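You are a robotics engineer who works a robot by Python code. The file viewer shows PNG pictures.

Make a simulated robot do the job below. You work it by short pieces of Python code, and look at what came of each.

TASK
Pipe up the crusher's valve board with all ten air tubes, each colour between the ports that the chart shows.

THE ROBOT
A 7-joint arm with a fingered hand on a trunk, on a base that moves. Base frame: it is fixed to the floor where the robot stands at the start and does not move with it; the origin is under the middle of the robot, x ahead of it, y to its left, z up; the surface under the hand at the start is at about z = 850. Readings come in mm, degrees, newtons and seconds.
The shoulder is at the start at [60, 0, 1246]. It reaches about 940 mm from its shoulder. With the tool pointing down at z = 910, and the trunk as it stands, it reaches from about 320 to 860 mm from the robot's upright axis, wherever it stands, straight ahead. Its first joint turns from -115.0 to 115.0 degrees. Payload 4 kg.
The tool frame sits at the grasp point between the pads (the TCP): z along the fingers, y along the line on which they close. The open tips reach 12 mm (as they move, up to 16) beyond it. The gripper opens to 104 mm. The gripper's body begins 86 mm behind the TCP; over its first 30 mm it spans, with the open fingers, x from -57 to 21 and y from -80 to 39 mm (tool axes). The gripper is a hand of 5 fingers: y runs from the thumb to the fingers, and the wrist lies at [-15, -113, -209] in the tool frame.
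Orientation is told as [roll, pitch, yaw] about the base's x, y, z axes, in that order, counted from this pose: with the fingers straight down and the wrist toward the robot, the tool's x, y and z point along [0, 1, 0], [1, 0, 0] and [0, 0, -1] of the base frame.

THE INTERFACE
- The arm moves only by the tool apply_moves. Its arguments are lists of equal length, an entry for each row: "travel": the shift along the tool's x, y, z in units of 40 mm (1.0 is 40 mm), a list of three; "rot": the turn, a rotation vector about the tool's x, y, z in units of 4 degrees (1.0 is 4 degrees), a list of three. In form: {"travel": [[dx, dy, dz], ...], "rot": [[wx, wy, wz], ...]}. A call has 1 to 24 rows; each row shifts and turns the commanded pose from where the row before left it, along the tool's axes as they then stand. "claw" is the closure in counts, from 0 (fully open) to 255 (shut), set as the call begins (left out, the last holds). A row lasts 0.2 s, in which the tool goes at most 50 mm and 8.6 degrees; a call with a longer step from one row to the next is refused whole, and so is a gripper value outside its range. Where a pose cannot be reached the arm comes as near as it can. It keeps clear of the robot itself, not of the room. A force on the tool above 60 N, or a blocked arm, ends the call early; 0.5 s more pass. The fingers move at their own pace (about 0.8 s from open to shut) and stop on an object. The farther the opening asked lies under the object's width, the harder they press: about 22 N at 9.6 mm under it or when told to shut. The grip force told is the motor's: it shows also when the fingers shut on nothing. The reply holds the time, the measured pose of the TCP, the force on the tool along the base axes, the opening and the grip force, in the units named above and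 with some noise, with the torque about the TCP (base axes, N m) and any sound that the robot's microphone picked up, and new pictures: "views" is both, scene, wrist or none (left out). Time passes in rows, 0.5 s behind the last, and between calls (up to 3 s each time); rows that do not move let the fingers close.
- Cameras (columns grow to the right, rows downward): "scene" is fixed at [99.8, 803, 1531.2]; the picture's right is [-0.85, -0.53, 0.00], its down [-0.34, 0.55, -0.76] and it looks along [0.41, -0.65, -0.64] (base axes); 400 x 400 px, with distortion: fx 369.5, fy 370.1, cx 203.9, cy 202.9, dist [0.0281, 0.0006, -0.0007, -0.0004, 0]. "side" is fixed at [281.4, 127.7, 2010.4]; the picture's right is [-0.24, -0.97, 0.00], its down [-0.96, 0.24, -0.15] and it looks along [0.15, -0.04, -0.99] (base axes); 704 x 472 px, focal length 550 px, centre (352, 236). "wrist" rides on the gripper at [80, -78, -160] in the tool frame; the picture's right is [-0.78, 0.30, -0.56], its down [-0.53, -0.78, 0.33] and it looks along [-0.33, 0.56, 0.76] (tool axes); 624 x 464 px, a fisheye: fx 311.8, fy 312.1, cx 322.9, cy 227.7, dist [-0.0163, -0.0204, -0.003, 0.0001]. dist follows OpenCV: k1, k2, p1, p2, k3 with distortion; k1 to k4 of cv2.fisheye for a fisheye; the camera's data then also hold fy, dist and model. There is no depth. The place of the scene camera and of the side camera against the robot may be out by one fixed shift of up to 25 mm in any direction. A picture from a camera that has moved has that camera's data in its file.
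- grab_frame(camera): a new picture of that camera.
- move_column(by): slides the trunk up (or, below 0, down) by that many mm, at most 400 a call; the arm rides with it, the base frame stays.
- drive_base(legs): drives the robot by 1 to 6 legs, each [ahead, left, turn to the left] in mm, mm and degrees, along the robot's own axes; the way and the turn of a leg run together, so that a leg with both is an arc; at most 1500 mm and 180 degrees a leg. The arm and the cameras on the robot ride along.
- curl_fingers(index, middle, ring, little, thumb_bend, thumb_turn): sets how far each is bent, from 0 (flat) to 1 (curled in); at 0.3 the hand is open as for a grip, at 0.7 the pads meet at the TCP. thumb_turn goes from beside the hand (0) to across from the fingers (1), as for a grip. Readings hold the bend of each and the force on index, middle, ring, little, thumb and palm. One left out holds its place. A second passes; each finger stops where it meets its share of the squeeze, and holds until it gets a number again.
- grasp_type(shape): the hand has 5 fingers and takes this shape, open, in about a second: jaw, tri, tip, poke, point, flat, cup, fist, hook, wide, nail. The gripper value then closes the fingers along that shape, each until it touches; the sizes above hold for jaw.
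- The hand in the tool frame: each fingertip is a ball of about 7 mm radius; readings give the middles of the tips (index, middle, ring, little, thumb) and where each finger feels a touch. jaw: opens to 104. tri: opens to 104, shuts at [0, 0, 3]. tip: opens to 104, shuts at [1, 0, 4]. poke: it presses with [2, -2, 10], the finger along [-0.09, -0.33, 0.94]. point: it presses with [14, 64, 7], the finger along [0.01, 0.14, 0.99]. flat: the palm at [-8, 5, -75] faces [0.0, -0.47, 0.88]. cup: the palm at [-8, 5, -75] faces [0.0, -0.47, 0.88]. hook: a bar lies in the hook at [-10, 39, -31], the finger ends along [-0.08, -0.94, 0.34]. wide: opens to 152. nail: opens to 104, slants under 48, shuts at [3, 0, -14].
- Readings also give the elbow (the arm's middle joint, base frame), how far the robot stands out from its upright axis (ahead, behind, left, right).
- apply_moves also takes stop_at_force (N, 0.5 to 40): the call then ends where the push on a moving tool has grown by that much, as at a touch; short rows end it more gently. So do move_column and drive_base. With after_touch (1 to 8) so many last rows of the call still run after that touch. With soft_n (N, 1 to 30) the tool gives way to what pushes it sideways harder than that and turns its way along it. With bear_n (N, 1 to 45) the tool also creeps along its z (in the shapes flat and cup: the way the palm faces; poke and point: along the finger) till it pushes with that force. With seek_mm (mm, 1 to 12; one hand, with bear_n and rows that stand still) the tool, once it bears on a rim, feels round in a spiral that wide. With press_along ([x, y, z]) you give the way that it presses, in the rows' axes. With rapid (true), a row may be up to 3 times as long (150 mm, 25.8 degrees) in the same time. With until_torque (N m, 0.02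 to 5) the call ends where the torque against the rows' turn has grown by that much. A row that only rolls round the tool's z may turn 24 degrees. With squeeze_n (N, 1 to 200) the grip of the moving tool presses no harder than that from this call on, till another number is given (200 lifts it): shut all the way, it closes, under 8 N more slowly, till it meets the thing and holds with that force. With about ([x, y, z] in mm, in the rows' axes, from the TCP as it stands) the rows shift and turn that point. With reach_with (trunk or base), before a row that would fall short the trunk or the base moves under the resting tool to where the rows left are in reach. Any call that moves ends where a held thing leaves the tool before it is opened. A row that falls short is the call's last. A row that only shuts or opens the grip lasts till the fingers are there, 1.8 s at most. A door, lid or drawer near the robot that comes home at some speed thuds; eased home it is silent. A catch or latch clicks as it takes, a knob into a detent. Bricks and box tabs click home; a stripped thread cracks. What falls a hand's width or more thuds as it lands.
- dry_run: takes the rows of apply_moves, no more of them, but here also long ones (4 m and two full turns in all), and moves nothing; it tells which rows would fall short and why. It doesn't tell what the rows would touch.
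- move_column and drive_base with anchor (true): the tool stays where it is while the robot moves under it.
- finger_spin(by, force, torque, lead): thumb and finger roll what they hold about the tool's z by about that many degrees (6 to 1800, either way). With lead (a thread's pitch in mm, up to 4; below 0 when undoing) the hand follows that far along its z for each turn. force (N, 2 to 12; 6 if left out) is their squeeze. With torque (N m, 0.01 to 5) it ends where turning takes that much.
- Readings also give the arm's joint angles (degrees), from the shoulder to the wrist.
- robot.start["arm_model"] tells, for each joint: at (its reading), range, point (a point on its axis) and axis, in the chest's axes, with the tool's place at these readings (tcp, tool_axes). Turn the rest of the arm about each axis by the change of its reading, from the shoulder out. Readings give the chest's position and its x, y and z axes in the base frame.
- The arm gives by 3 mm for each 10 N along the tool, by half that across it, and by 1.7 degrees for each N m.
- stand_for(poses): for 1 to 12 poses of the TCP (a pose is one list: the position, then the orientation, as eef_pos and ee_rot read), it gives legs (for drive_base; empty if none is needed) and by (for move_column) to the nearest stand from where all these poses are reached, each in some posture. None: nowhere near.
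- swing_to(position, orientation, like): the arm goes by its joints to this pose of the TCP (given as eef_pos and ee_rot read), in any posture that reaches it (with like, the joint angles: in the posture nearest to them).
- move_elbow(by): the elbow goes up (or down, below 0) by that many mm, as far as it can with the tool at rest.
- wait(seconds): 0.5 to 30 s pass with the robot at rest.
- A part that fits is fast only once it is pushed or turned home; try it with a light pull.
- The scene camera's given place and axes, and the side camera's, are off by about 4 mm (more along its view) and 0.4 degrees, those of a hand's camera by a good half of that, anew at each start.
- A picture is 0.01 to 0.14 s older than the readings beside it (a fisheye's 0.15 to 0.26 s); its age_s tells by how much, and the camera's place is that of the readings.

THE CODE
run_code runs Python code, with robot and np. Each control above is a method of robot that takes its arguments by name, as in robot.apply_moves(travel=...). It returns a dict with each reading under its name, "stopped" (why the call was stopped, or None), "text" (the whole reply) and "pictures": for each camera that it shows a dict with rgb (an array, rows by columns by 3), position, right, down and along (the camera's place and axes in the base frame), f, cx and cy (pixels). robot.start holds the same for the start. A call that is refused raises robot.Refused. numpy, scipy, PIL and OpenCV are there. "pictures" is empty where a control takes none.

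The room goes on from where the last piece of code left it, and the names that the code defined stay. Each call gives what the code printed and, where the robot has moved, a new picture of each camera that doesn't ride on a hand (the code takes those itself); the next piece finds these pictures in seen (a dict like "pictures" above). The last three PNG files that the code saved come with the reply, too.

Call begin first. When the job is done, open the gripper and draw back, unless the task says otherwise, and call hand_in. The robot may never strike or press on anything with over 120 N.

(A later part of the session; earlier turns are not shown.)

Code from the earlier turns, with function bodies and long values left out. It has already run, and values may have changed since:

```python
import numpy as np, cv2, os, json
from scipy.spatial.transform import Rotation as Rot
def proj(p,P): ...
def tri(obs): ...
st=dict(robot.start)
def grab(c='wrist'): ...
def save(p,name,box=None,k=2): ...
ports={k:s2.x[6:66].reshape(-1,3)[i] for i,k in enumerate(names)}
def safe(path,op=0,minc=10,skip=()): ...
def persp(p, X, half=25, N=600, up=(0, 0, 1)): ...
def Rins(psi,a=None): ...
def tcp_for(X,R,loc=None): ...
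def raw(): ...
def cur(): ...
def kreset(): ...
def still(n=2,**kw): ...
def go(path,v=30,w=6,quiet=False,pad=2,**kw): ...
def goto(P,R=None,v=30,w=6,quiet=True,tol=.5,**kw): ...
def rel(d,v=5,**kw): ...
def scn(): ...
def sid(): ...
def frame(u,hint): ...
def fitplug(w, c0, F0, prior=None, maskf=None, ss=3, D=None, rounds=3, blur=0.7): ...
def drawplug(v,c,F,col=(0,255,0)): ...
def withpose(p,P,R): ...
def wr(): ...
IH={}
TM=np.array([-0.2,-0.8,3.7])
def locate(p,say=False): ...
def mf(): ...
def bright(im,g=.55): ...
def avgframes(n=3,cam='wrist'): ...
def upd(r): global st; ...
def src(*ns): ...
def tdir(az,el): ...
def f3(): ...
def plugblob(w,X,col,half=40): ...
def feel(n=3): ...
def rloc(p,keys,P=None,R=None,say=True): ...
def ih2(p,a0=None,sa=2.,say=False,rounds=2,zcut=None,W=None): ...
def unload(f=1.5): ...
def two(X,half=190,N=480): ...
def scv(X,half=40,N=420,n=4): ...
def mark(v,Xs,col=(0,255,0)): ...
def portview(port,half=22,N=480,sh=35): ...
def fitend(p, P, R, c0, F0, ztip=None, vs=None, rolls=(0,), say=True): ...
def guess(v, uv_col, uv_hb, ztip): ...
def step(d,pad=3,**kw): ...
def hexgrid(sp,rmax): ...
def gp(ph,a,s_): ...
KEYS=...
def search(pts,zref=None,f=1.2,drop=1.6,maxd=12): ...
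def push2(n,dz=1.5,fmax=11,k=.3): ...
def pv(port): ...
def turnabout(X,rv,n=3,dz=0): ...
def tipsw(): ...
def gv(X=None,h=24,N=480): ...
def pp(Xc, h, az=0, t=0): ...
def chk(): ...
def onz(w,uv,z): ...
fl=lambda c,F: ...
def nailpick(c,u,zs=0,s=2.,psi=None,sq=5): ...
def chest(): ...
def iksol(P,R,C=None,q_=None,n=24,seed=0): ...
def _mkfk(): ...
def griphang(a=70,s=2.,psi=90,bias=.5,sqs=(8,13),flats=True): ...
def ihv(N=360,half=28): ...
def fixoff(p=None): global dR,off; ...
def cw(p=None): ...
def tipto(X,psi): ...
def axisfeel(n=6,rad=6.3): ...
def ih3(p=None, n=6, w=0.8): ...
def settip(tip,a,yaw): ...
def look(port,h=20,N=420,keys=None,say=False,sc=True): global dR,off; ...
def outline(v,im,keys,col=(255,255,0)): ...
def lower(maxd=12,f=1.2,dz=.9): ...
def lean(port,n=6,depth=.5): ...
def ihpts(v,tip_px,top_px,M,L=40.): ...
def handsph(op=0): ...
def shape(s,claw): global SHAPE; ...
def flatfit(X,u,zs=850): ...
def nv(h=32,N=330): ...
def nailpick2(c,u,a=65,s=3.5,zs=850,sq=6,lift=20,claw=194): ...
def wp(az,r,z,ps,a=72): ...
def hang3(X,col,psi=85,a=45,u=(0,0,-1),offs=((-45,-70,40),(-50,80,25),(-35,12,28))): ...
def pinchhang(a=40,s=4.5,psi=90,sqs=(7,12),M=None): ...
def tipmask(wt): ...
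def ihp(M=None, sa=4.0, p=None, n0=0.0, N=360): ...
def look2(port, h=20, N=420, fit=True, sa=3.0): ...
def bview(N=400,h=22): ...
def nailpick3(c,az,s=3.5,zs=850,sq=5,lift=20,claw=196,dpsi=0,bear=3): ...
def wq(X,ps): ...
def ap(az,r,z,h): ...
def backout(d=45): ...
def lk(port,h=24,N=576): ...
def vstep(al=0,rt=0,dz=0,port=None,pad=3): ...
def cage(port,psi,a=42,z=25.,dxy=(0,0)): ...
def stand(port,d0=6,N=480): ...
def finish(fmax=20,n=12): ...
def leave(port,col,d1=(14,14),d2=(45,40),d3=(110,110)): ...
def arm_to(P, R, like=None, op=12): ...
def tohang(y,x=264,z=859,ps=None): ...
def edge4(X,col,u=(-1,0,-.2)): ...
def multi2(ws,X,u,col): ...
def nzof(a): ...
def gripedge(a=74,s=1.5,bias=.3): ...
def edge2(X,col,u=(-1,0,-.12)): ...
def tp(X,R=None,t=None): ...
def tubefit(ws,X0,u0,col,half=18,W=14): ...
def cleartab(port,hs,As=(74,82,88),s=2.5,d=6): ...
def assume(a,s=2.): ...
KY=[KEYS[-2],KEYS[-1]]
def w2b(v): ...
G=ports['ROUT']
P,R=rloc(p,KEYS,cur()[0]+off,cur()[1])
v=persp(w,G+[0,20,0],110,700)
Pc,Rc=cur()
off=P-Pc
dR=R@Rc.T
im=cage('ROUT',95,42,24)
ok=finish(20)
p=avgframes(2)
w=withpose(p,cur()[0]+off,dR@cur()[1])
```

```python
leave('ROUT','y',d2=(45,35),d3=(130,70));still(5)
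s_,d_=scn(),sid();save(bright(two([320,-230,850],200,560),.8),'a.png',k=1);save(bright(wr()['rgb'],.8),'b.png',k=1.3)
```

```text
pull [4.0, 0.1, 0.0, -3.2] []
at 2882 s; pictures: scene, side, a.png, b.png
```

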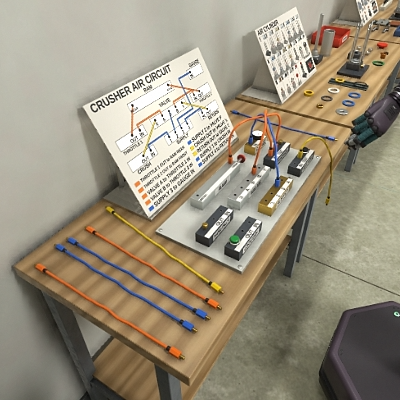

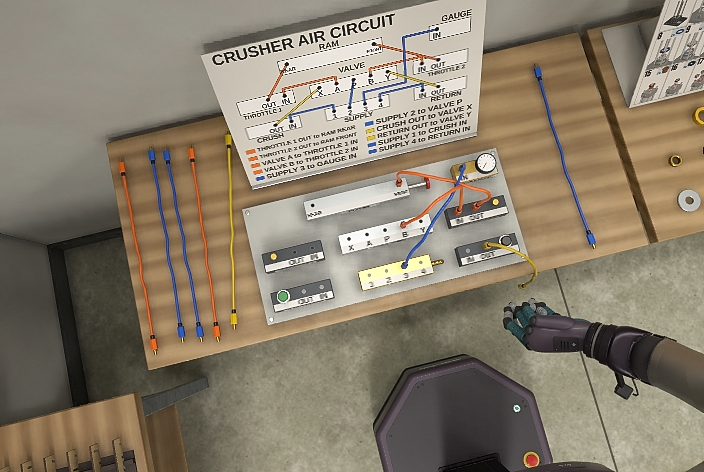

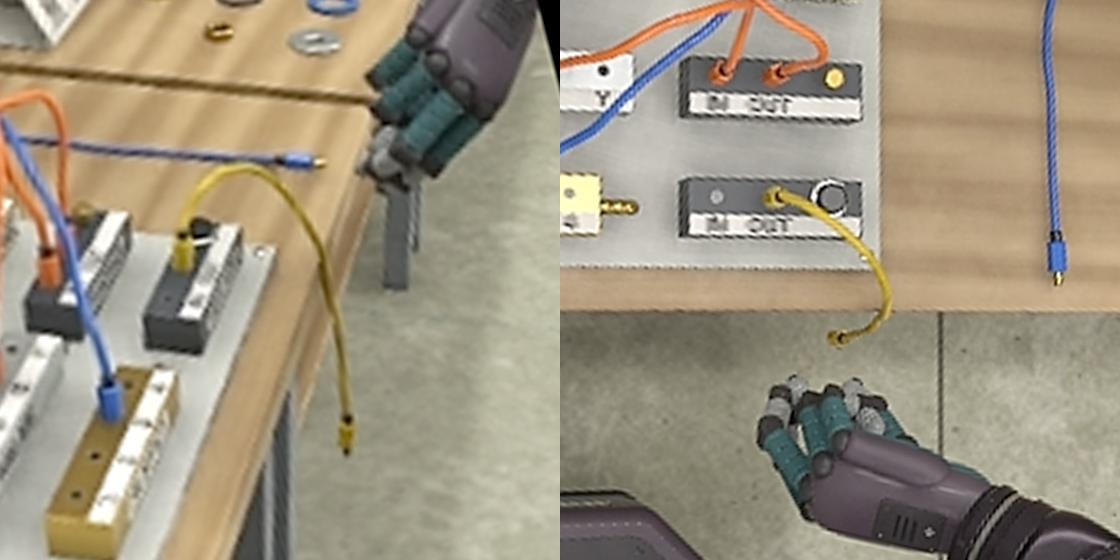

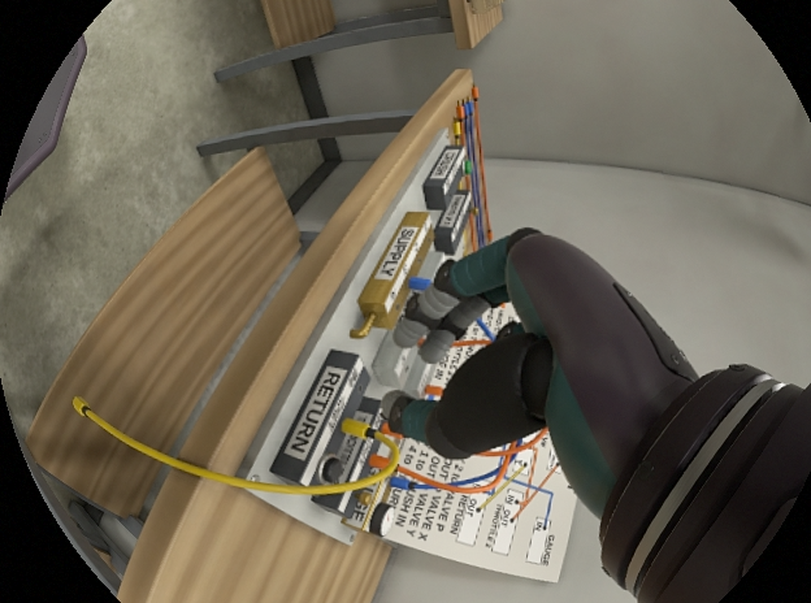

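```python
def tri2(X,half,N,a,b):
    Xr,e=tri([(persp(s_,X,half,N),np.array(a,float)),(persp(d_,X,half,N,up=(1,0,0)),np.array(b,float)-[N,0])]);print('rough',Xr,e);return Xr
Xr=tri2([320,-230,850],200,560,(346,436),(836,338))
ims=hang3(Xr,'y',psi=90,a=70,offs=((-40,-70,45),(-45,80,25),(-30,20,42)))
if ims: save(np.hstack(ims),'a.png',k=1.3)
print(st['joint angles'])
```

```text
rough [ 276.9 -281.3  676.8] [0.20630046471549646, 0.19799256599926793]
multi [ 276.9 -282.7  682.7] u [  -2.5   -0.6 -100. ] px [0.1 0.1] rolls [-30. -29.] e [0.09, 0.09]
flats az 59.4207162739682
[59.8, 103.8, -0.5, 81.4, -97.3, -73.8, -83.3]
at 2893 s; pictures: scene, side, a.png
```

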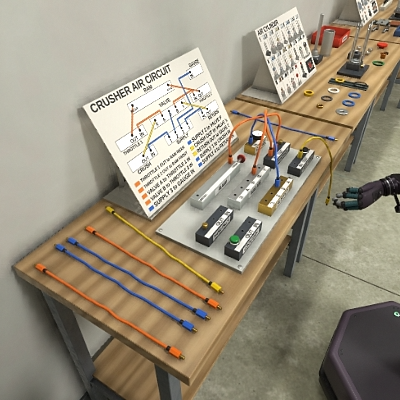

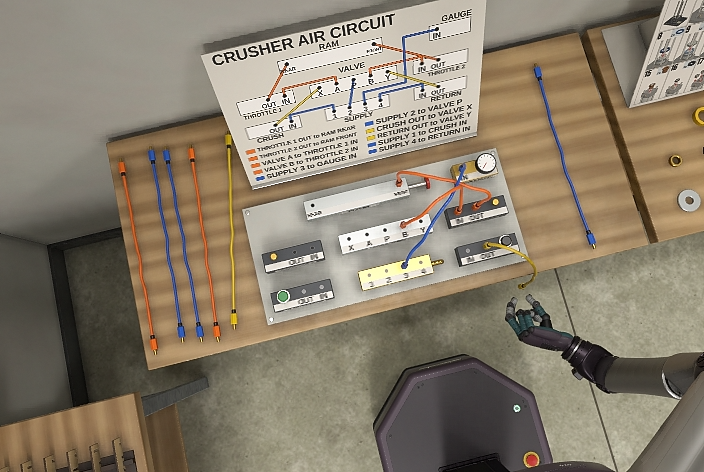

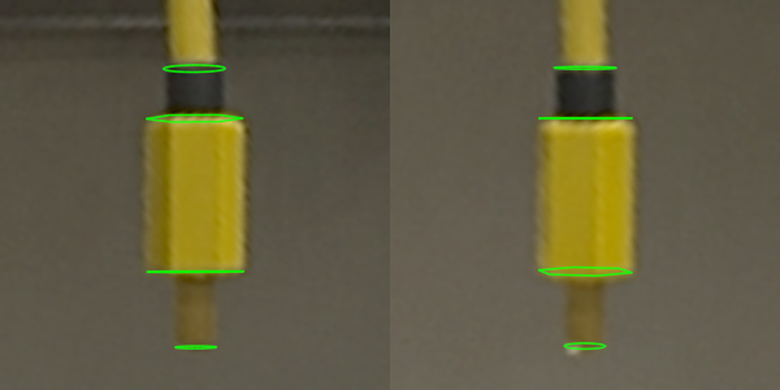

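```python
print([(w['position']-IH['ec']).round().tolist() for w in IH['ws']],[plugblob(w,Xr,'y',40) is not None for w in IH['ws']])
ims=griphang(80,s=1.5,psi=110,bias=.3,sqs=(7,))
if ims:
    O,Ff=feel(5);print(O@nzof(80),Ff);save(np.hstack(ims),'a.png',k=1.3)
```

```text
[[-224.0, -147.0, 18.0], [-229.0, 3.0, -2.0], [-214.0, -58.0, 15.0]] [False, True, True]
[(67.0, 'thumb', 'rail'), (67.2, 'mid', 'rail')] [-78.6  -0.4 119.4]
NOT OK (67.0, 'thumb', 'rail', [274.0, -284.0, 685.0]) would fall short: row 1, 2, 3 (row 1: the arm would meet the robot's body; short by 22.0 mm and 13.0 degrees; the last pose is in reach with the trunk moved by -50.0 mm; with reach_with the robot looks for a place from which the rows are in reach)
fingertips at the last pose, as now bent (base frame): [[267.0, -267.0, 676.0], [270.0, -264.0, 692.0], [235.0, -313.0, 720.0], [231.0, -317.0, 732.0], [285.0, -298.0, 684.0]]
at 2893 s; pictures: scene, side
```

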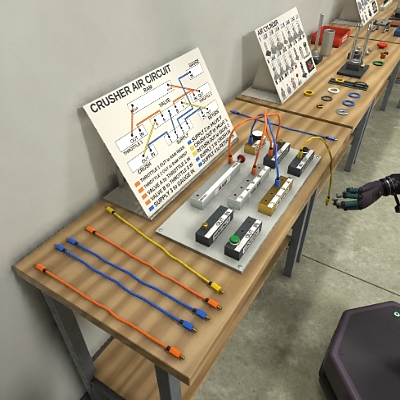

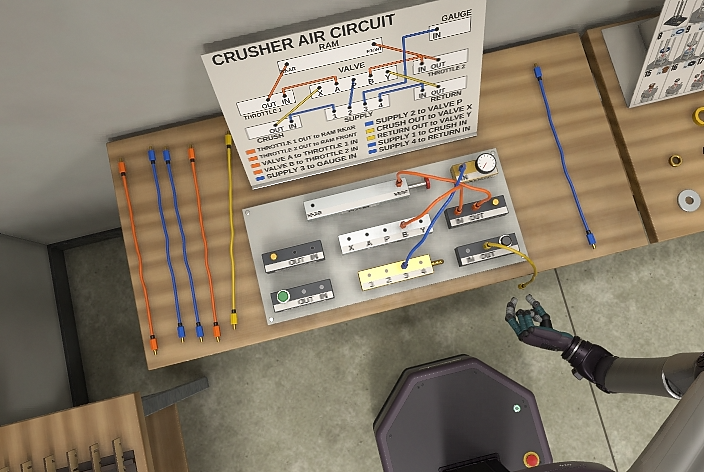

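```python
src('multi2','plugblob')
def refit(ws,c,F):
    fs=[]
    for w in ws:
        d=c-w['position'];d/=np.linalg.norm(d);u=F[:,2];pr=lambda c_,F_:np.array([(c_-c)@d/.3,(F_[:,2]-u)@d/.03]);fs.append(fitplug(w,c,F,prior=pr,rounds=2))
    X,er=tri([(w,proj(w,f[0])[0]) for w,f in zip(ws,fs)]);A_=np.zeros((3,3))
    for w,f in zip(ws,fs): n=np.cross(f[0]-w['position'],f[1][:,2]);n/=np.linalg.norm(n);A_+=np.outer(n,n)
    um=F[:,2];A_+=.01*(np.eye(3)-np.outer(um,um));u=np.linalg.eigh(A_)[1][:,0];u*=np.sign(u@um);F=frame(u,F[:,0])
    print('refit',X,u*100,np.round(er,2),[round(f[2],2) for f in fs]);IH.update(ec=X,eF=F);return [bright(drawplug(persp(w,X,28,300),X,F),.7) for w in ws]
ims=refit(IH['ws'],IH['ec'],IH['eF']);save(np.hstack(ims),'a.png',k=1.3)
upd(robot.move_column(by=-90,anchor=True));kreset();still(2);print(st['joint angles'],st['eef_pos'])
```

```text
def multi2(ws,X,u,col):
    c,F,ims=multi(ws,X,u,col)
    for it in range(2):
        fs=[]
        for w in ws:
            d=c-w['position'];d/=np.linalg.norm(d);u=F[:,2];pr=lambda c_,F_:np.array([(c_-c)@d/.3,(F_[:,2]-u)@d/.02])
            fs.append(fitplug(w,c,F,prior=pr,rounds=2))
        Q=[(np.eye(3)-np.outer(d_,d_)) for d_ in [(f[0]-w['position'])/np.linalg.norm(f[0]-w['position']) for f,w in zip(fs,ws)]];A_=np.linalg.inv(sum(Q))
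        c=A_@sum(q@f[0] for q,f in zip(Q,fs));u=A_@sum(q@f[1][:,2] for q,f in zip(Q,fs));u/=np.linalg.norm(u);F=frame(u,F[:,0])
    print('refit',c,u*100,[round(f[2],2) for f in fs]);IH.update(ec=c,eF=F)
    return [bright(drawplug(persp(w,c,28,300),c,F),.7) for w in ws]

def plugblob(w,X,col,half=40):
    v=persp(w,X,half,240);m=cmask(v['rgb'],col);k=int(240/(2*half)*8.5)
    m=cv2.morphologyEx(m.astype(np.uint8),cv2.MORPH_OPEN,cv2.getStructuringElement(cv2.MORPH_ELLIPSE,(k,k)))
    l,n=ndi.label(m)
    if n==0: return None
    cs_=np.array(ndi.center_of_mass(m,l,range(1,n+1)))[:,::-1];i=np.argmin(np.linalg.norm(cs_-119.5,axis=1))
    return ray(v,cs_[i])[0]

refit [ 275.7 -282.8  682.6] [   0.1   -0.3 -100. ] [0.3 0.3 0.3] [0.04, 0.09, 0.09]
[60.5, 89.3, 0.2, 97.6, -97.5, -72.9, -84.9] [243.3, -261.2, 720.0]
at 2895 s; pictures: scene, side, a.png
```

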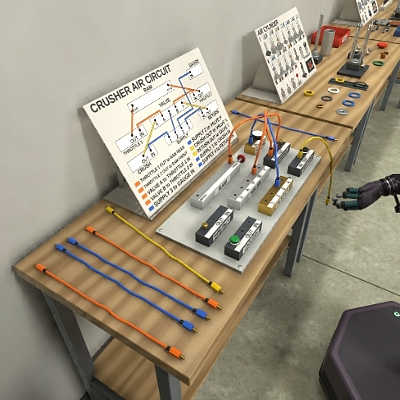

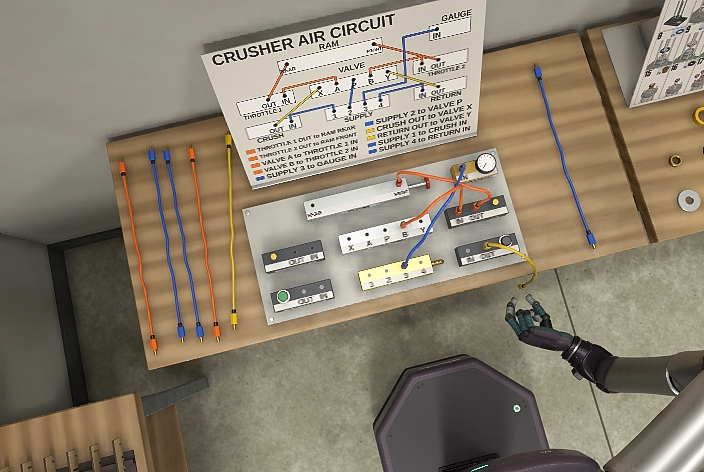

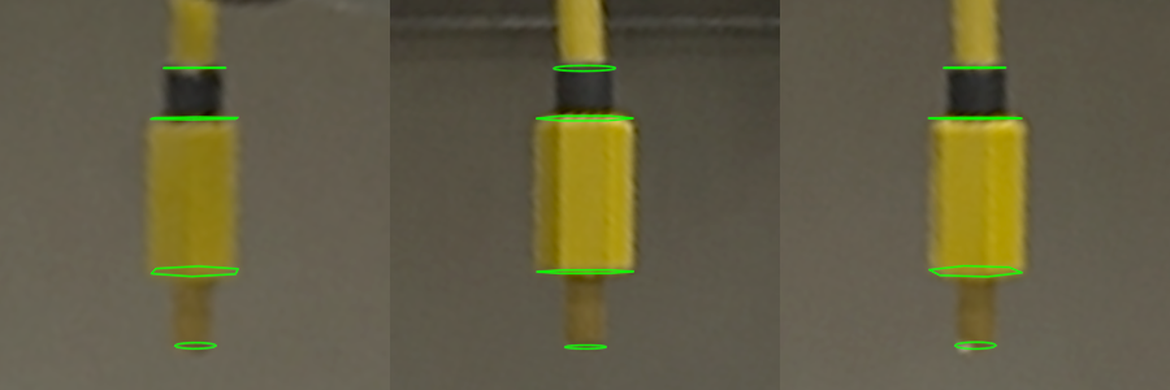

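```python
def hang4(c,F,psi,a,offs=((-40,-80,40),(-45,85,25),(-32,18,38))):
    R=Rins(psi,a);fw=tdir(psi-90,0);lf=tdir(psi,0);ws=[]
    poses=[(tcp_for(np.array(c)+fw*o[0]+lf*o[1]+[0,0,o[2]],R,TM),R) for o in offs]
    if not safe(poses,op=12,minc=8): return None
    for P,R_ in poses: goto(P,R_,v=25);still(1);ws.append(wr())
    IH['ws']=ws;refit(ws,c,F);return refit(ws,IH['ec'],IH['eF'])
ims=hang4(IH['ec'],IH['eF'],119.4,80)
if ims:
    i2=griphang(80,s=1.5,psi=110,bias=.3,sqs=(7,))
    if i2: O,Ff=feel(5);print(O@nzof(80),Ff);save(np.hstack(i2),'b.png',k=1.3)
    save(np.hstack(ims),'a.png',k=1)
```

```text
refit [ 278.2 -281.3  682.2] [  -0.6    0.2 -100. ] [0.1 0.9 1. ] [0.15, 0.05, 0.04]
refit [ 278.2 -281.3  682.3] [  -0.8    0.1 -100. ] [0.2 0.8 1.1] [0.16, 0.05, 0.04]
[(66.8, 'mid', 'rail'), (66.8, 'thumb', 'rail')] [-79.6  -0.3 119.4]
a 80.1 yaw -0.2 s 0.7 c [ 0.5 -1.2  3.7] tip [22.  -1.3  7.4] e 0.08
feel [-19.1   nan   nan] [0.7 0.1 0. ]
bend [0.7, 0.71, 0.71] ff [0.7, 0.1, 0.0] tips [[9.3, 4.8, 4.5], [-9.3, 5.6, 3.0], [1.1, -4.7, 2.8]] ['touch: [[8.9, 8.1, -14.6], -, -, -, -]'] F [-0.1, -0.1, -0.8]
a 80.2 yaw -4.2 s 2.1 c [ 2.  -0.1  3.9] tip [23.4 -1.6  7.7] e 0.17
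[-19.1   nan   nan] [0.7 0.1 0. ]
at 2911 s; pictures: scene, side, b.png, a.png
```

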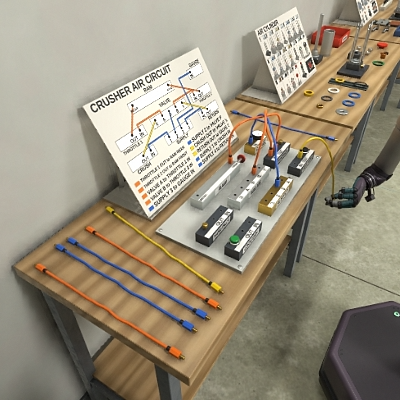

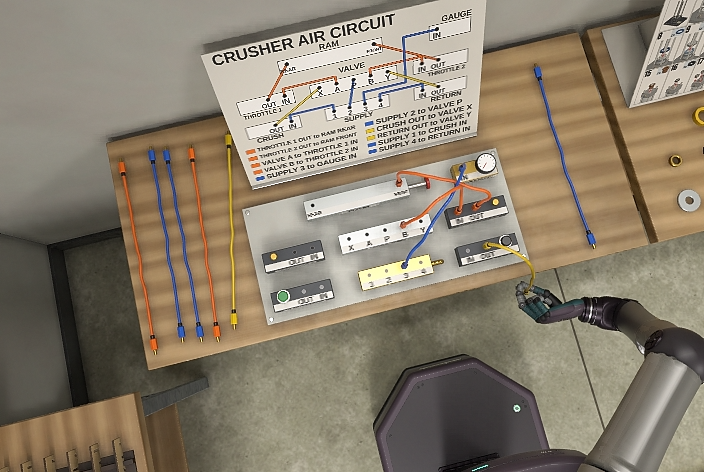

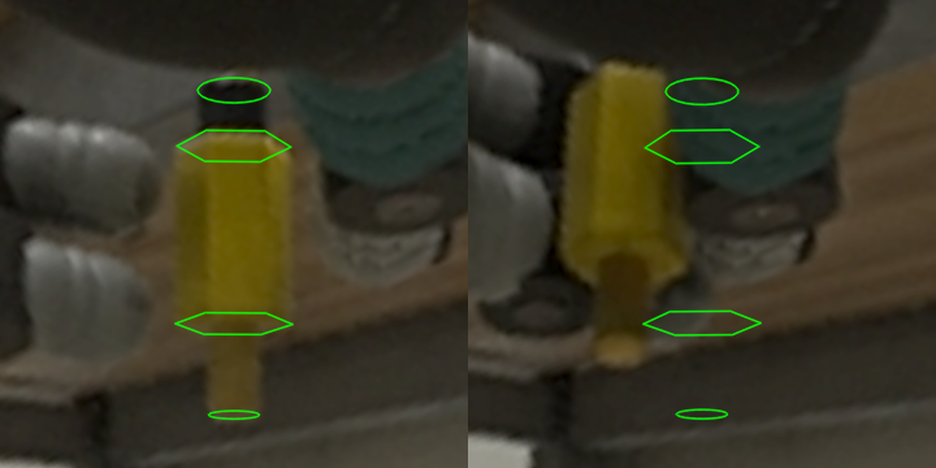

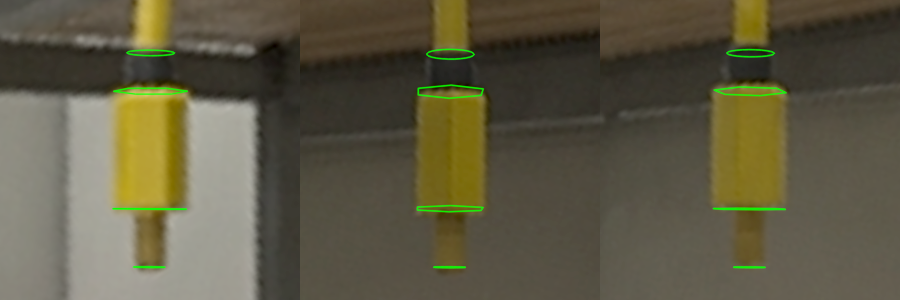

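```python
backout(45);c0,F0=IH['ec'].copy(),IH['eF'].copy();rel([0,0,36],v=15,quiet=True);upd(robot.wait(seconds=8));o=[]
def latoff(w,c,F):
    d=c-w['position'];d/=np.linalg.norm(d);u=F[:,2];pr=lambda c_,F_:np.array([(c_-c)@d/.3,(F_[:,2]-u)@d/.03]);f=fitplug(w,c,F,prior=pr,rounds=2);return round(float((f[0]-c)@np.cross(d,[0,0,1])),2)
for i in range(7): still(1);o.append((st['clock'],latoff(wr(),c0,F0)))
print(o);save(bright(drawplug(persp(wr(),c0,28,300),c0,F0),.7),'a.png',k=1.3)
```

```text
[(2927.5, -2.13), (2927.8, -2.17), (2928.1, -2.14), (2928.4, -2.11), (2928.7, -2.13), (2929.0, -2.13), (2929.3, -2.13)]
at 2929 s; pictures: scene, side, a.png
```

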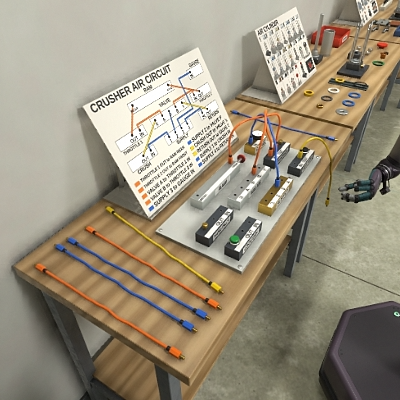

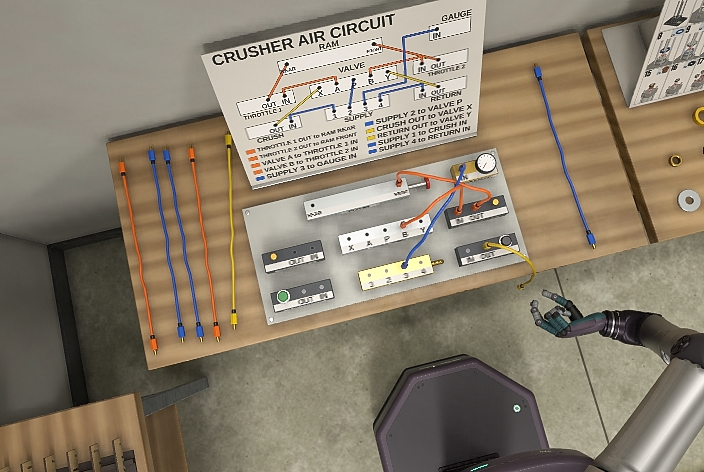

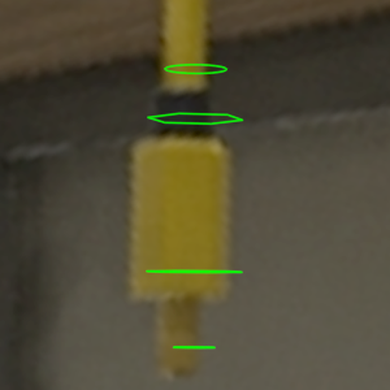

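```python
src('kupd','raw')
def hang5(c,F,psi,a,views=((-45,-30,10,40),(0,-45,85,30),(0,-30,10,40),(0,-40,-70,42),(25,-30,10,40)),n=3):
    poses=[]
    for d,f_,l_,z_ in views:
        R=Rins(psi+d,a);poses.append((tcp_for(np.array(c)+tdir(psi+d-90,0)*f_+tdir(psi+d,0)*l_+[0,0,z_],R,TM),R))
    if not safe(poses,op=12,minc=8): return None
    ws=[]
    for P,R_ in poses:
        goto(P,R_,v=25,w=8);Ps=[];Rs=[]
        for i in range(n): still(1);Ps.append(raw()[0]);Rs.append(raw()[1])
        Pm=(np.mean(Ps,0)*2+cur()[0])/3;Rm=Rot.from_matrix(np.array(Rs+[cur()[1]])).mean().as_matrix();ws.append(withpose(grab(),Pm,Rm))
    IH['ws']=ws;refit(ws,c,F);return refit(ws,IH['ec'],IH['eF'])
ims=hang5(c0+[-1.5,1.5,-3.5],F0,119.4,80)
if ims:
    save(np.hstack(ims),'a.png',k=.9);ws=IH['ws'];c1,F1=IH['ec'].copy(),IH['eF'].copy()
    refit([ws[0],ws[2],ws[4]],c1,F1);refit(ws[1:4],c1,F1);IH.update(ec=c1,eF=F1);print('flats',np.degrees(np.arctan2(F1[1,0],F1[0,0]))%60)
```

```text
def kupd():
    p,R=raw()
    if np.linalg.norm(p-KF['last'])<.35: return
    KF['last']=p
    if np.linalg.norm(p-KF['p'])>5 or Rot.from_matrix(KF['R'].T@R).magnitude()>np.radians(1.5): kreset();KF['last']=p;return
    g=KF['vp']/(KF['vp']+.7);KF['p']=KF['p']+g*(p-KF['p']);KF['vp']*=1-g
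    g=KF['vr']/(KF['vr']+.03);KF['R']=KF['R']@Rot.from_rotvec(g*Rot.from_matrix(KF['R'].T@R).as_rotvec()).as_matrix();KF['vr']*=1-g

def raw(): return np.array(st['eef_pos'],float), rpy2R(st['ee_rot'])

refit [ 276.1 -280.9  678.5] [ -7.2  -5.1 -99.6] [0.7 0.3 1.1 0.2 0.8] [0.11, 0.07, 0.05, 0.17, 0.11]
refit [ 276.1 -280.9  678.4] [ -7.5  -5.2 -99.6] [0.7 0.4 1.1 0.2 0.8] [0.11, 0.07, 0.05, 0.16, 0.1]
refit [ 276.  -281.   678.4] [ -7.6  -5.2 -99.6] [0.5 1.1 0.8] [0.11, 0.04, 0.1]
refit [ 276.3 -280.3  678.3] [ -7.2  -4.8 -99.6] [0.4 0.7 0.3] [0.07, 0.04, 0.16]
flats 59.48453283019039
at 2943 s; pictures: scene, side, a.png
```

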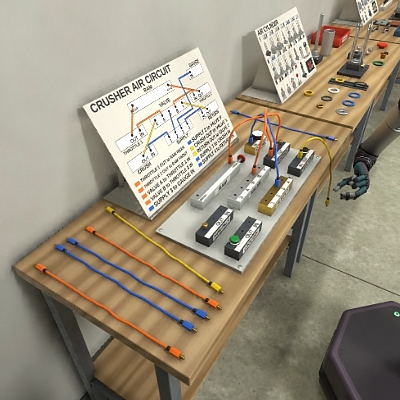

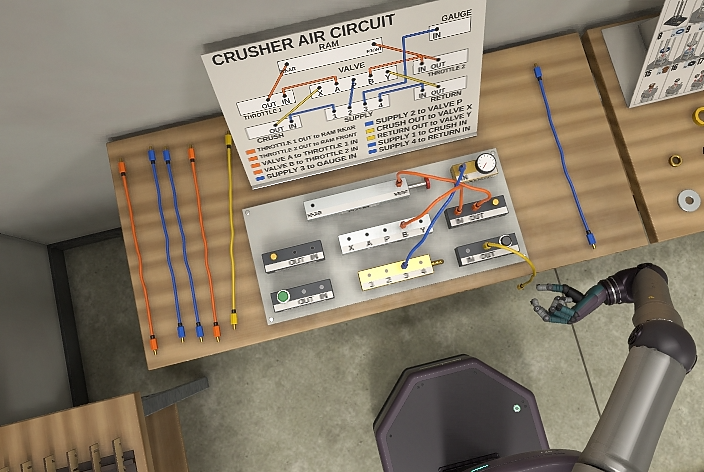

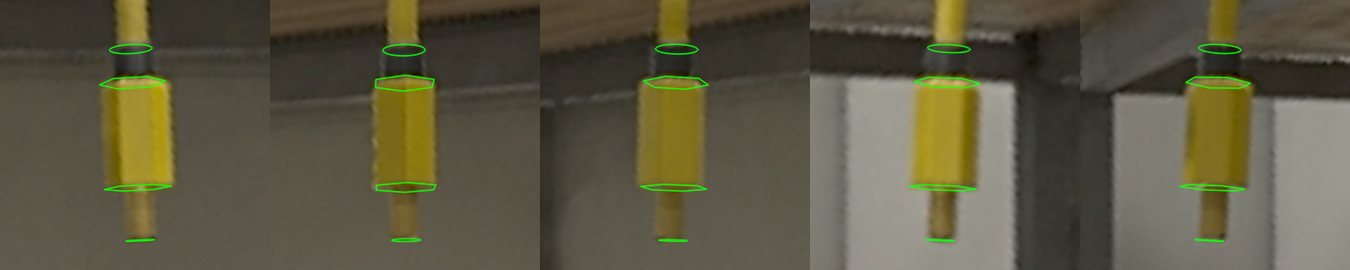

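```python
i2=griphang(80,s=1.5,psi=110,bias=.6,sqs=())
if i2: O,Ff=feel(5);print(O@nzof(80),Ff);save(np.hstack(i2),'b.png',k=1.3)
```

```text
[(67.1, 'curl', 'rail'), (70.9, 'thumb', 'rail')] [-74.8   0.5 119.5]
a 80.1 yaw 0.5 s 1.4 c [ 1.2 -0.8  3.9] tip [22.7 -0.6  7.6] e 0.08
feel [ 1.2 -3.   0.9] [1.5 1.3 2.8]
bend [0.65, 0.66, 0.66] ff [1.5, 1.3, 2.9] tips [[8.8, 12.4, 3.9], [-8.8, 12.2, 4.0], [-0.8, -12.4, 3.2]] ['touch: [[8.0, 7.2, 4.4], [-7.9, 7.0, 1.2], -, -, [-0.2, -7.8, 4.6]]'] F [-0.7, 0.6, 0.1]
a 80.0 yaw -1.0 s 2.3 c [ 2.1 -0.5  4.1] tip [23.6 -0.9  7.9] e 0.09
[ 0.8 -2.9  1. ] [1.5 1.3 2.8]
at 2952 s; pictures: scene, side, b.png
```

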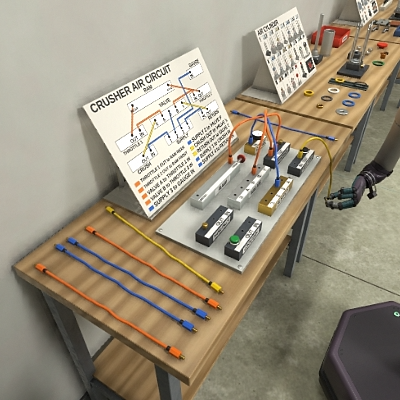

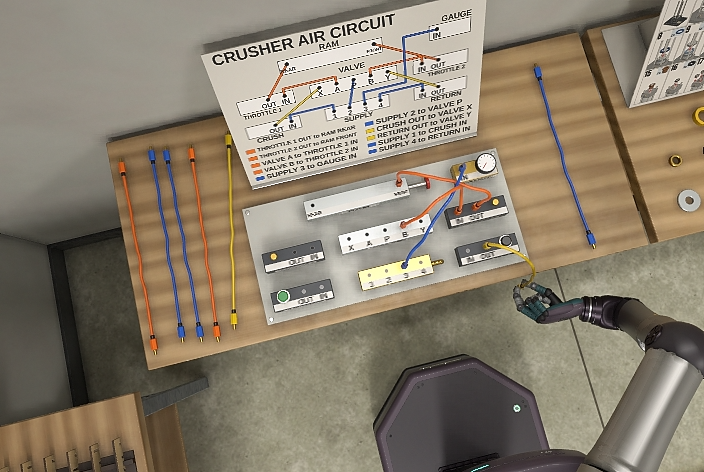

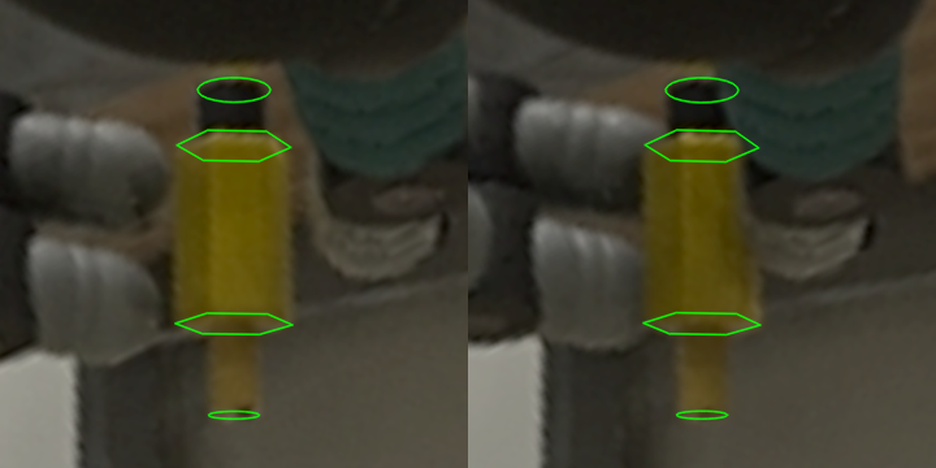

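```python
still(3,squeeze_n=7);ih2(avgframes(2),80,1.);ihv();G=ports['Y']
go([pp([252,-280,760],205)],v=16,quiet=True);upd(robot.move_column(by=90));kreset()
path=[pp([250,-265,935],205),pp([258,-180,940],195),pp([290,-90,940],187)]
if safe(path,op=0,minc=5):
    go(path,v=18,quiet=True);O,Ff=feel(3);print(O@nzof(80),Ff,[st['fingertips'][j][1] for j in (0,1,4)]);ih2(avgframes(2),80,2.)
    save(np.hstack([ihv(400),bright(scv([380,-120,960],150,400,n=1)['rgb'],.8),bright(persp(sid(),[400,-120,900],180,400,up=(1,0,0))['rgb'],.8)]),'a.png',k=1.1)
```

```text
a 80.0 yaw -2.1 s 2.3 c [ 2.1 -0.3  4.1] tip [23.6 -1.1  7.8] e 0.11
[ 0.2 -2.1  1.5] [3.1 2.9 5.5] [11.5, 10.8, -12.7]
a 76.9 yaw -3.4 s 2.9 c [ 2.6 -0.8  4.4] tip [23.8 -2.   9.3] e 0.31
at 2961 s; pictures: scene, side, a.png
```

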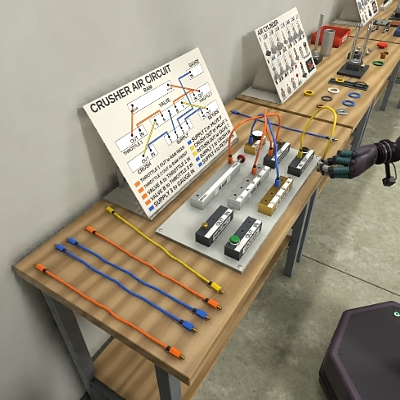

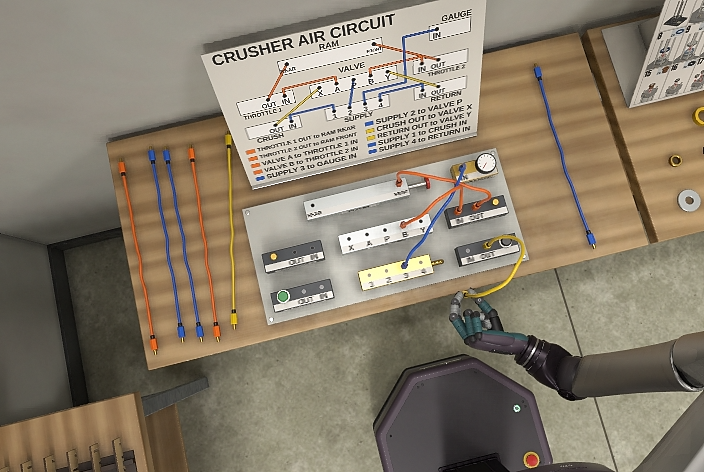

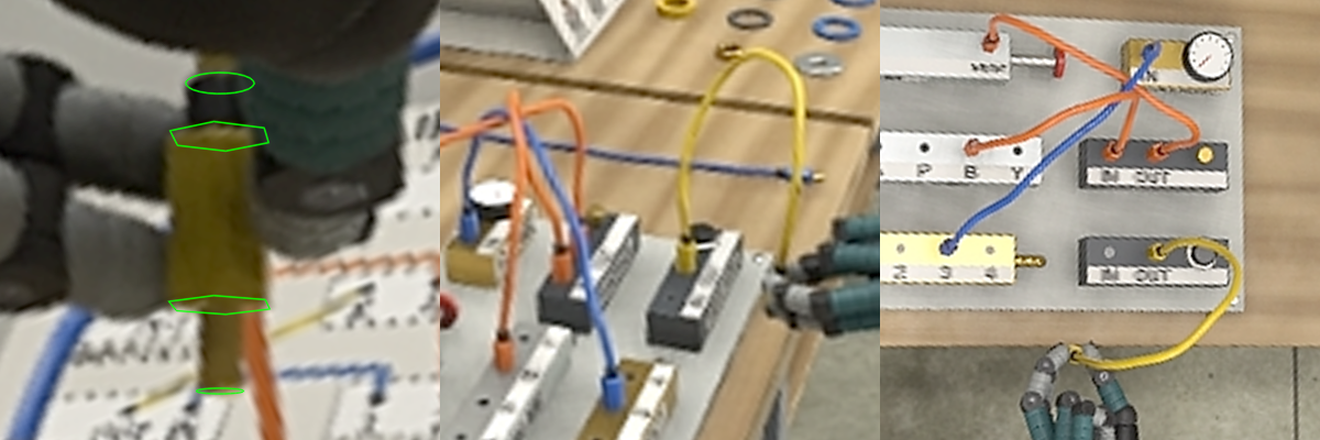

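```python
off=np.array([-1.3,1.3,0.]);dR=np.eye(3)
pb=[pp([340,-62,938],184),pp([400,-57,930],183),tipto(G+[0,0,13],93)]
if safe(pb,op=0,minc=0):
    go(pb,v=14,quiet=True);goto(*pb[-1]);ih2(avgframes(2),77,2.);i0=ihv(420);im=look('Y',h=30,keys=KY,say=True);O,Ff=feel(2);print(O@nzof(78),Ff,[st['fingertips'][j][1] for j in (0,1,4)])
    save(np.hstack([i0,im]),'a.png',k=1.1)
```

```text
a 73.8 yaw -2.5 s 2.8 c [ 2.4 -0.6  4.7] tip [23.4 -1.5 10.7] e 0.31
rloc [-1.1 -0.1 -0.6] [0.0, -0.22, 0.05] n 111 near 64 med px 0.09
tip-port [ 1.8 -0.7 12.8] tilt [3.3 1. ] F [-0.1  0.   0.1]
[ 0.2 -1.3  0.5] [3.4 2.8 5.7] [11.5, 11.4, -12.7]
at 2966 s; pictures: scene, side, a.png
```

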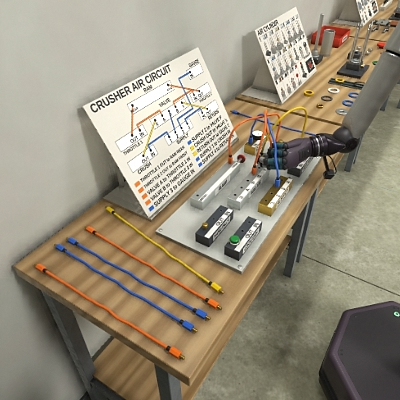

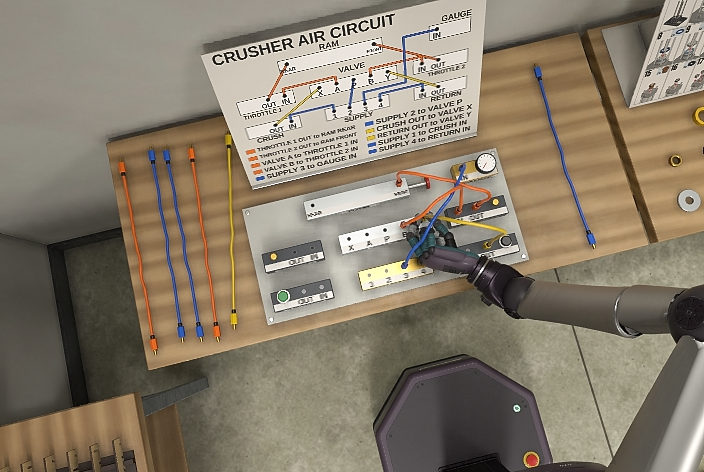

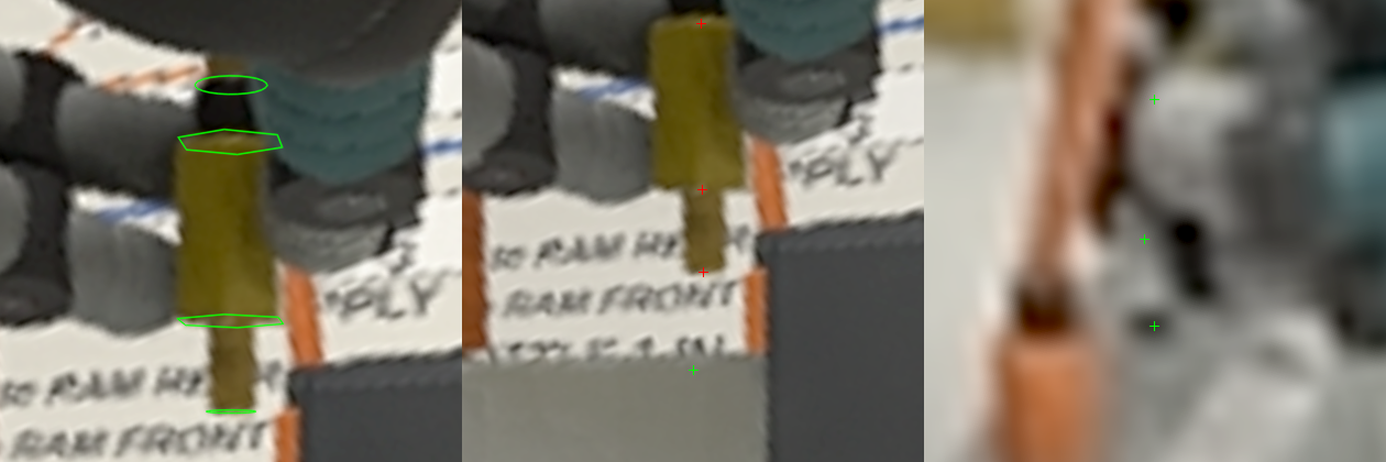

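```python
def slide(d,n=8,ds=.8,f=1.6,f0=0.):
    d=np.r_[np.array(d)[:2],0];z=0
    for i in range(n):
        step(d*ds,pad=3);F_=mf();o=[F_.round(1).tolist()];k=0
        while F_[2]-f0<f*.6 and k<4:
            step([0,0,-.8],pad=3);z+=.8;k+=1;F_=mf();o.append(F_.round(1).tolist())
        print('%.1f'%((i+1)*ds),o,'z %.1f'%z,[st['finger forces'][j] for j in (0,1,4)])
        if k>=3 or z>=3.2 or np.hypot(*F_[:2])>2.2: return True
    return False
settip([22.8,-1.,12.2],70,-1);dv=tdir(29,0)
goto(*tipto(G-dv*2.2+[0,0,3],94),v=6,tol=.4);im=look('Y',h=24,keys=KY,sc=False);e=cur()[0]+off+dR@cur()[1]@IH['tip']-(G-dv*2.2);step([-e[0],-e[1],1.2-e[2]],pad=1)
lower(5,f=1.3,dz=.8);ok=slide(dv,7);print(ok);im2=look('Y',h=24,keys=KY);f3();save(np.hstack([im,im2]),'a.png',k=1.1)
```

```text
tip-port [-2.3 -1.1  2.7] tilt [-0.3  0.4] F [-0.1 -0.2 -0.8]
lowered 3.2 [-0.2, -0.8, 1.0, 3.4] [-0.5  0.3  3.8]
0.8 [[-0.3, -0.1, 5.2]] z 0.0 [3.2, 3.1, 7.1]
1.6 [[-0.7, -0.4, 4.0]] z 0.0 [3.5, 2.9, 7.1]
2.4 [[-0.3, -0.6, 4.7]] z 0.0 [3.1, 3.0, 7.4]
3.2 [[-0.9, -0.8, 3.3]] z 0.0 [3.3, 2.9, 7.3]
4.0 [[0.0, -0.6, 2.1]] z 0.0 [3.3, 2.6, 6.5]
4.8 [[-0.2, -0.6, 1.0]] z 0.0 [3.0, 2.5, 6.1]
5.6 [[-0.8, -0.5, -0.4], [-0.8, -0.3, 0.2], [-1.4, 0.1, 1.2]] z 1.6 [2.7, 3.5, 6.6]
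False
tip-port [ 3.   1.1 -2.7] tilt [-0.3  0.4] F [-1.4  0.1  1.2]
bend [0.67, 0.67, 0.67] ff [2.7, 3.5, 6.6] tips [[8.8, 11.2, 4.0], [-9.2, 11.1, 2.7], [1.0, -12.0, 3.0]] ['touch: [[8.1, 6.2, 2.6], [-8.1, 6.5, 2.9], -, -, [0.1, -6.5, 3.9]]'] F [-1.7, 0.2, 1.8]
at 2981 s; pictures: scene, side, a.png
```

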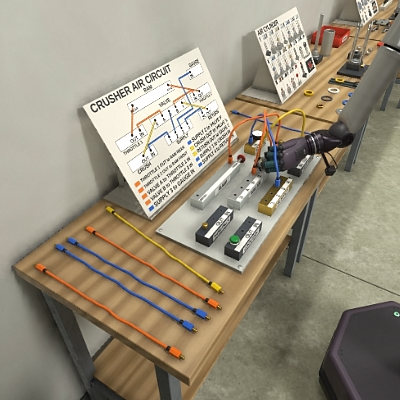

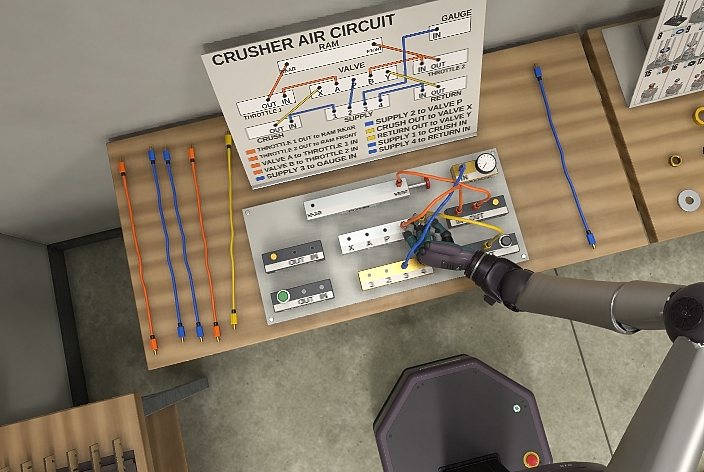

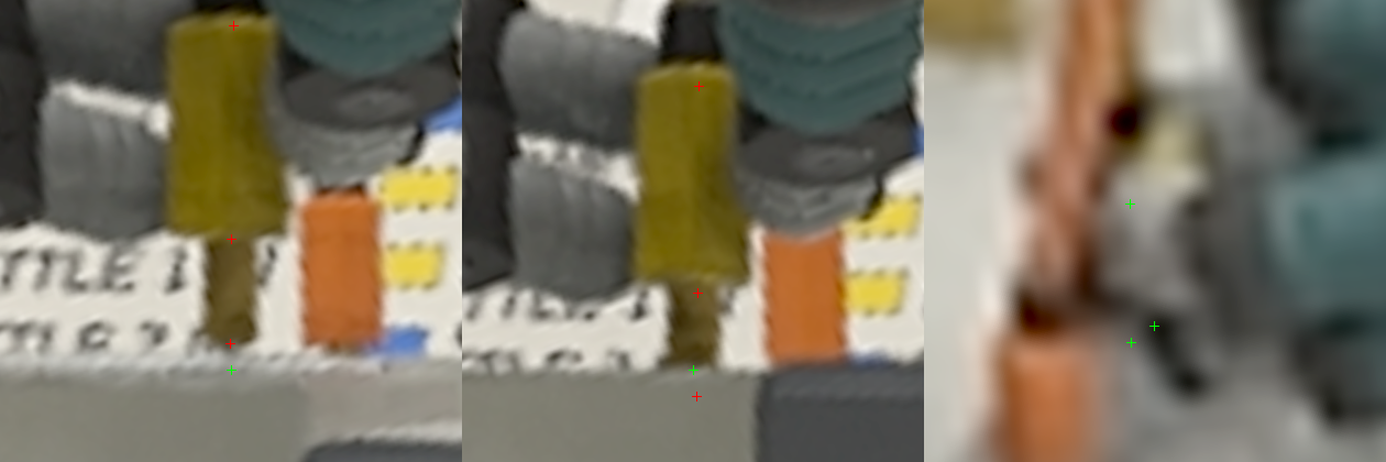

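```python
step(-dv*1.5,pad=2);print(mf());ok=push2(5,1.2,8,k=.35);im2=look('Y',h=24,keys=KY);f3();save(im2,'a.png',k=1.3)
```

```text
[-0.4 -0.3  2.1]
1.2 [-0.   0.4  2.9] [3.2, 3.5, 6.2]  | 2.4 [-0.2  1.1  4.2] [3.4, 3.5, 6.3]  | 3.6 [-0.3  0.5  4. ] [2.9, 3.6, 6.4]  | 4.8 [-0.3  0.2  5.5] [3.3, 3.3, 6.2]  | 6.0 [-0.7 -0.5  6.1] [2.7, 4.3, 6.7]  | 
tip-port [ 2.4  0.8 -7.9] tilt [-0.   0.4] F [-0.7 -0.5  6.1]
bend [0.67, 0.67, 0.67] ff [2.7, 4.3, 6.7] tips [[8.3, 11.3, 3.9], [-9.2, 11.1, 2.7], [-0.8, -12.3, 3.2]] ['touch: [[8.8, 5.7, 2.9], [-9.0, 6.5, 2.4], -, -, [-1.1, -7.0, 3.8]]'] F [-1.0, -1.4, 6.3]
at 2986 s; pictures: scene, side, a.png
```

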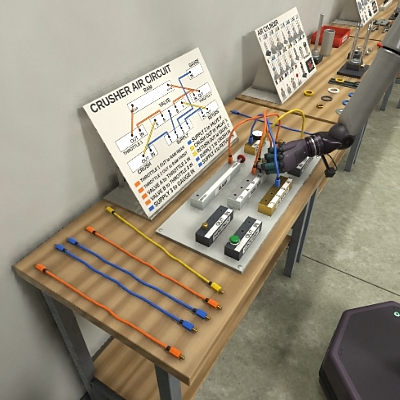

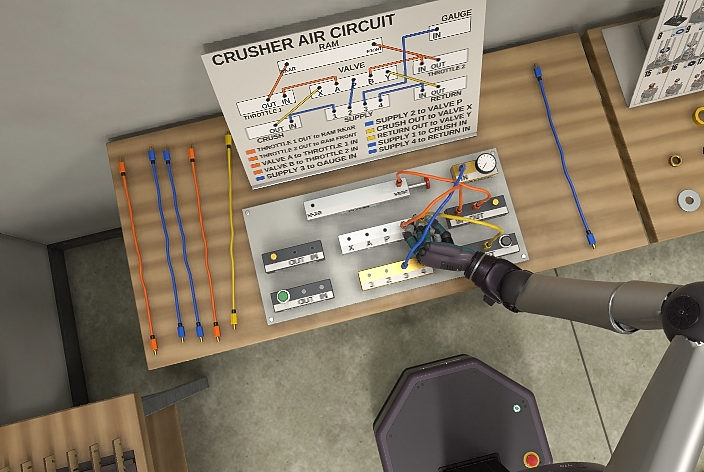

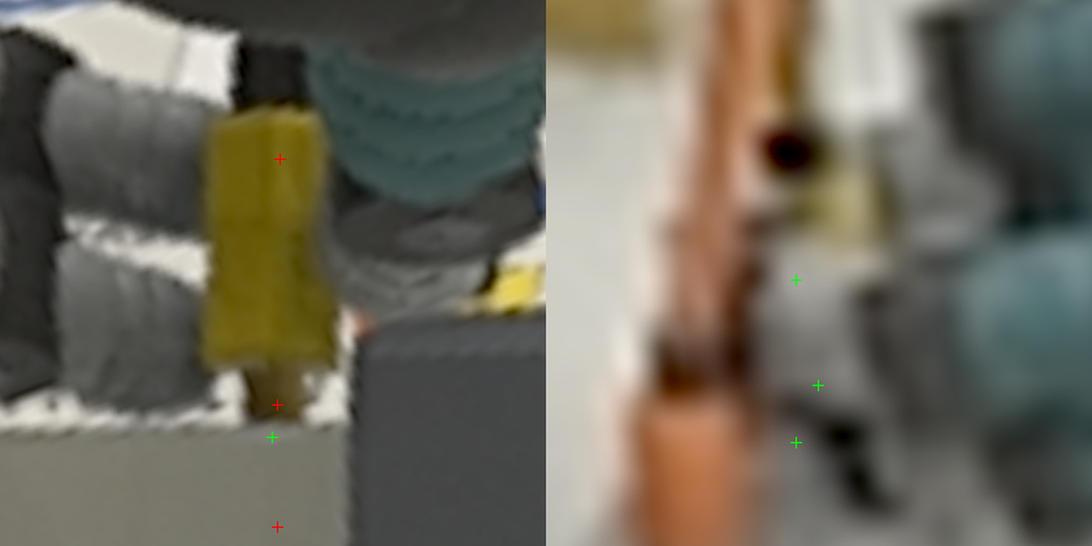

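```python
still(2,squeeze_n=12);ok=push2(2,1.2,10,k=.35);unload();im2=look('Y',h=24,keys=KY,sc=False)
im=cage('Y',97,55,23.5)
if im is not None: save(np.hstack([cv2.resize(im2,(480,480)),im]),'a.png',k=.95)
```

```text
1.2 [-0.4 -0.8  7.4] [5.6, 6.4, 12.0]  | 2.4 [-0.6 -1.1  9.3] [5.8, 7.6, 12.0]  | 
unloaded [ 0.8 -1.8 -0.6]
tip-port [ 1.5  0.1 -7.2] tilt [-0.3  0.3] F [ 0.8 -1.8 -0.6]
NOT OK (-1.4, 'mid', 'P_B', [454.0, -52.0, 918.0]) every row is in reach
fingertips at the last pose, as now bent (base frame): [[451.0, -42.0, 909.0], [460.0, -42.0, 923.0], [416.0, -61.0, 977.0], [418.0, -63.0, 989.0], [457.0, -64.0, 915.0]]
at 2991 s; pictures: scene, side
```

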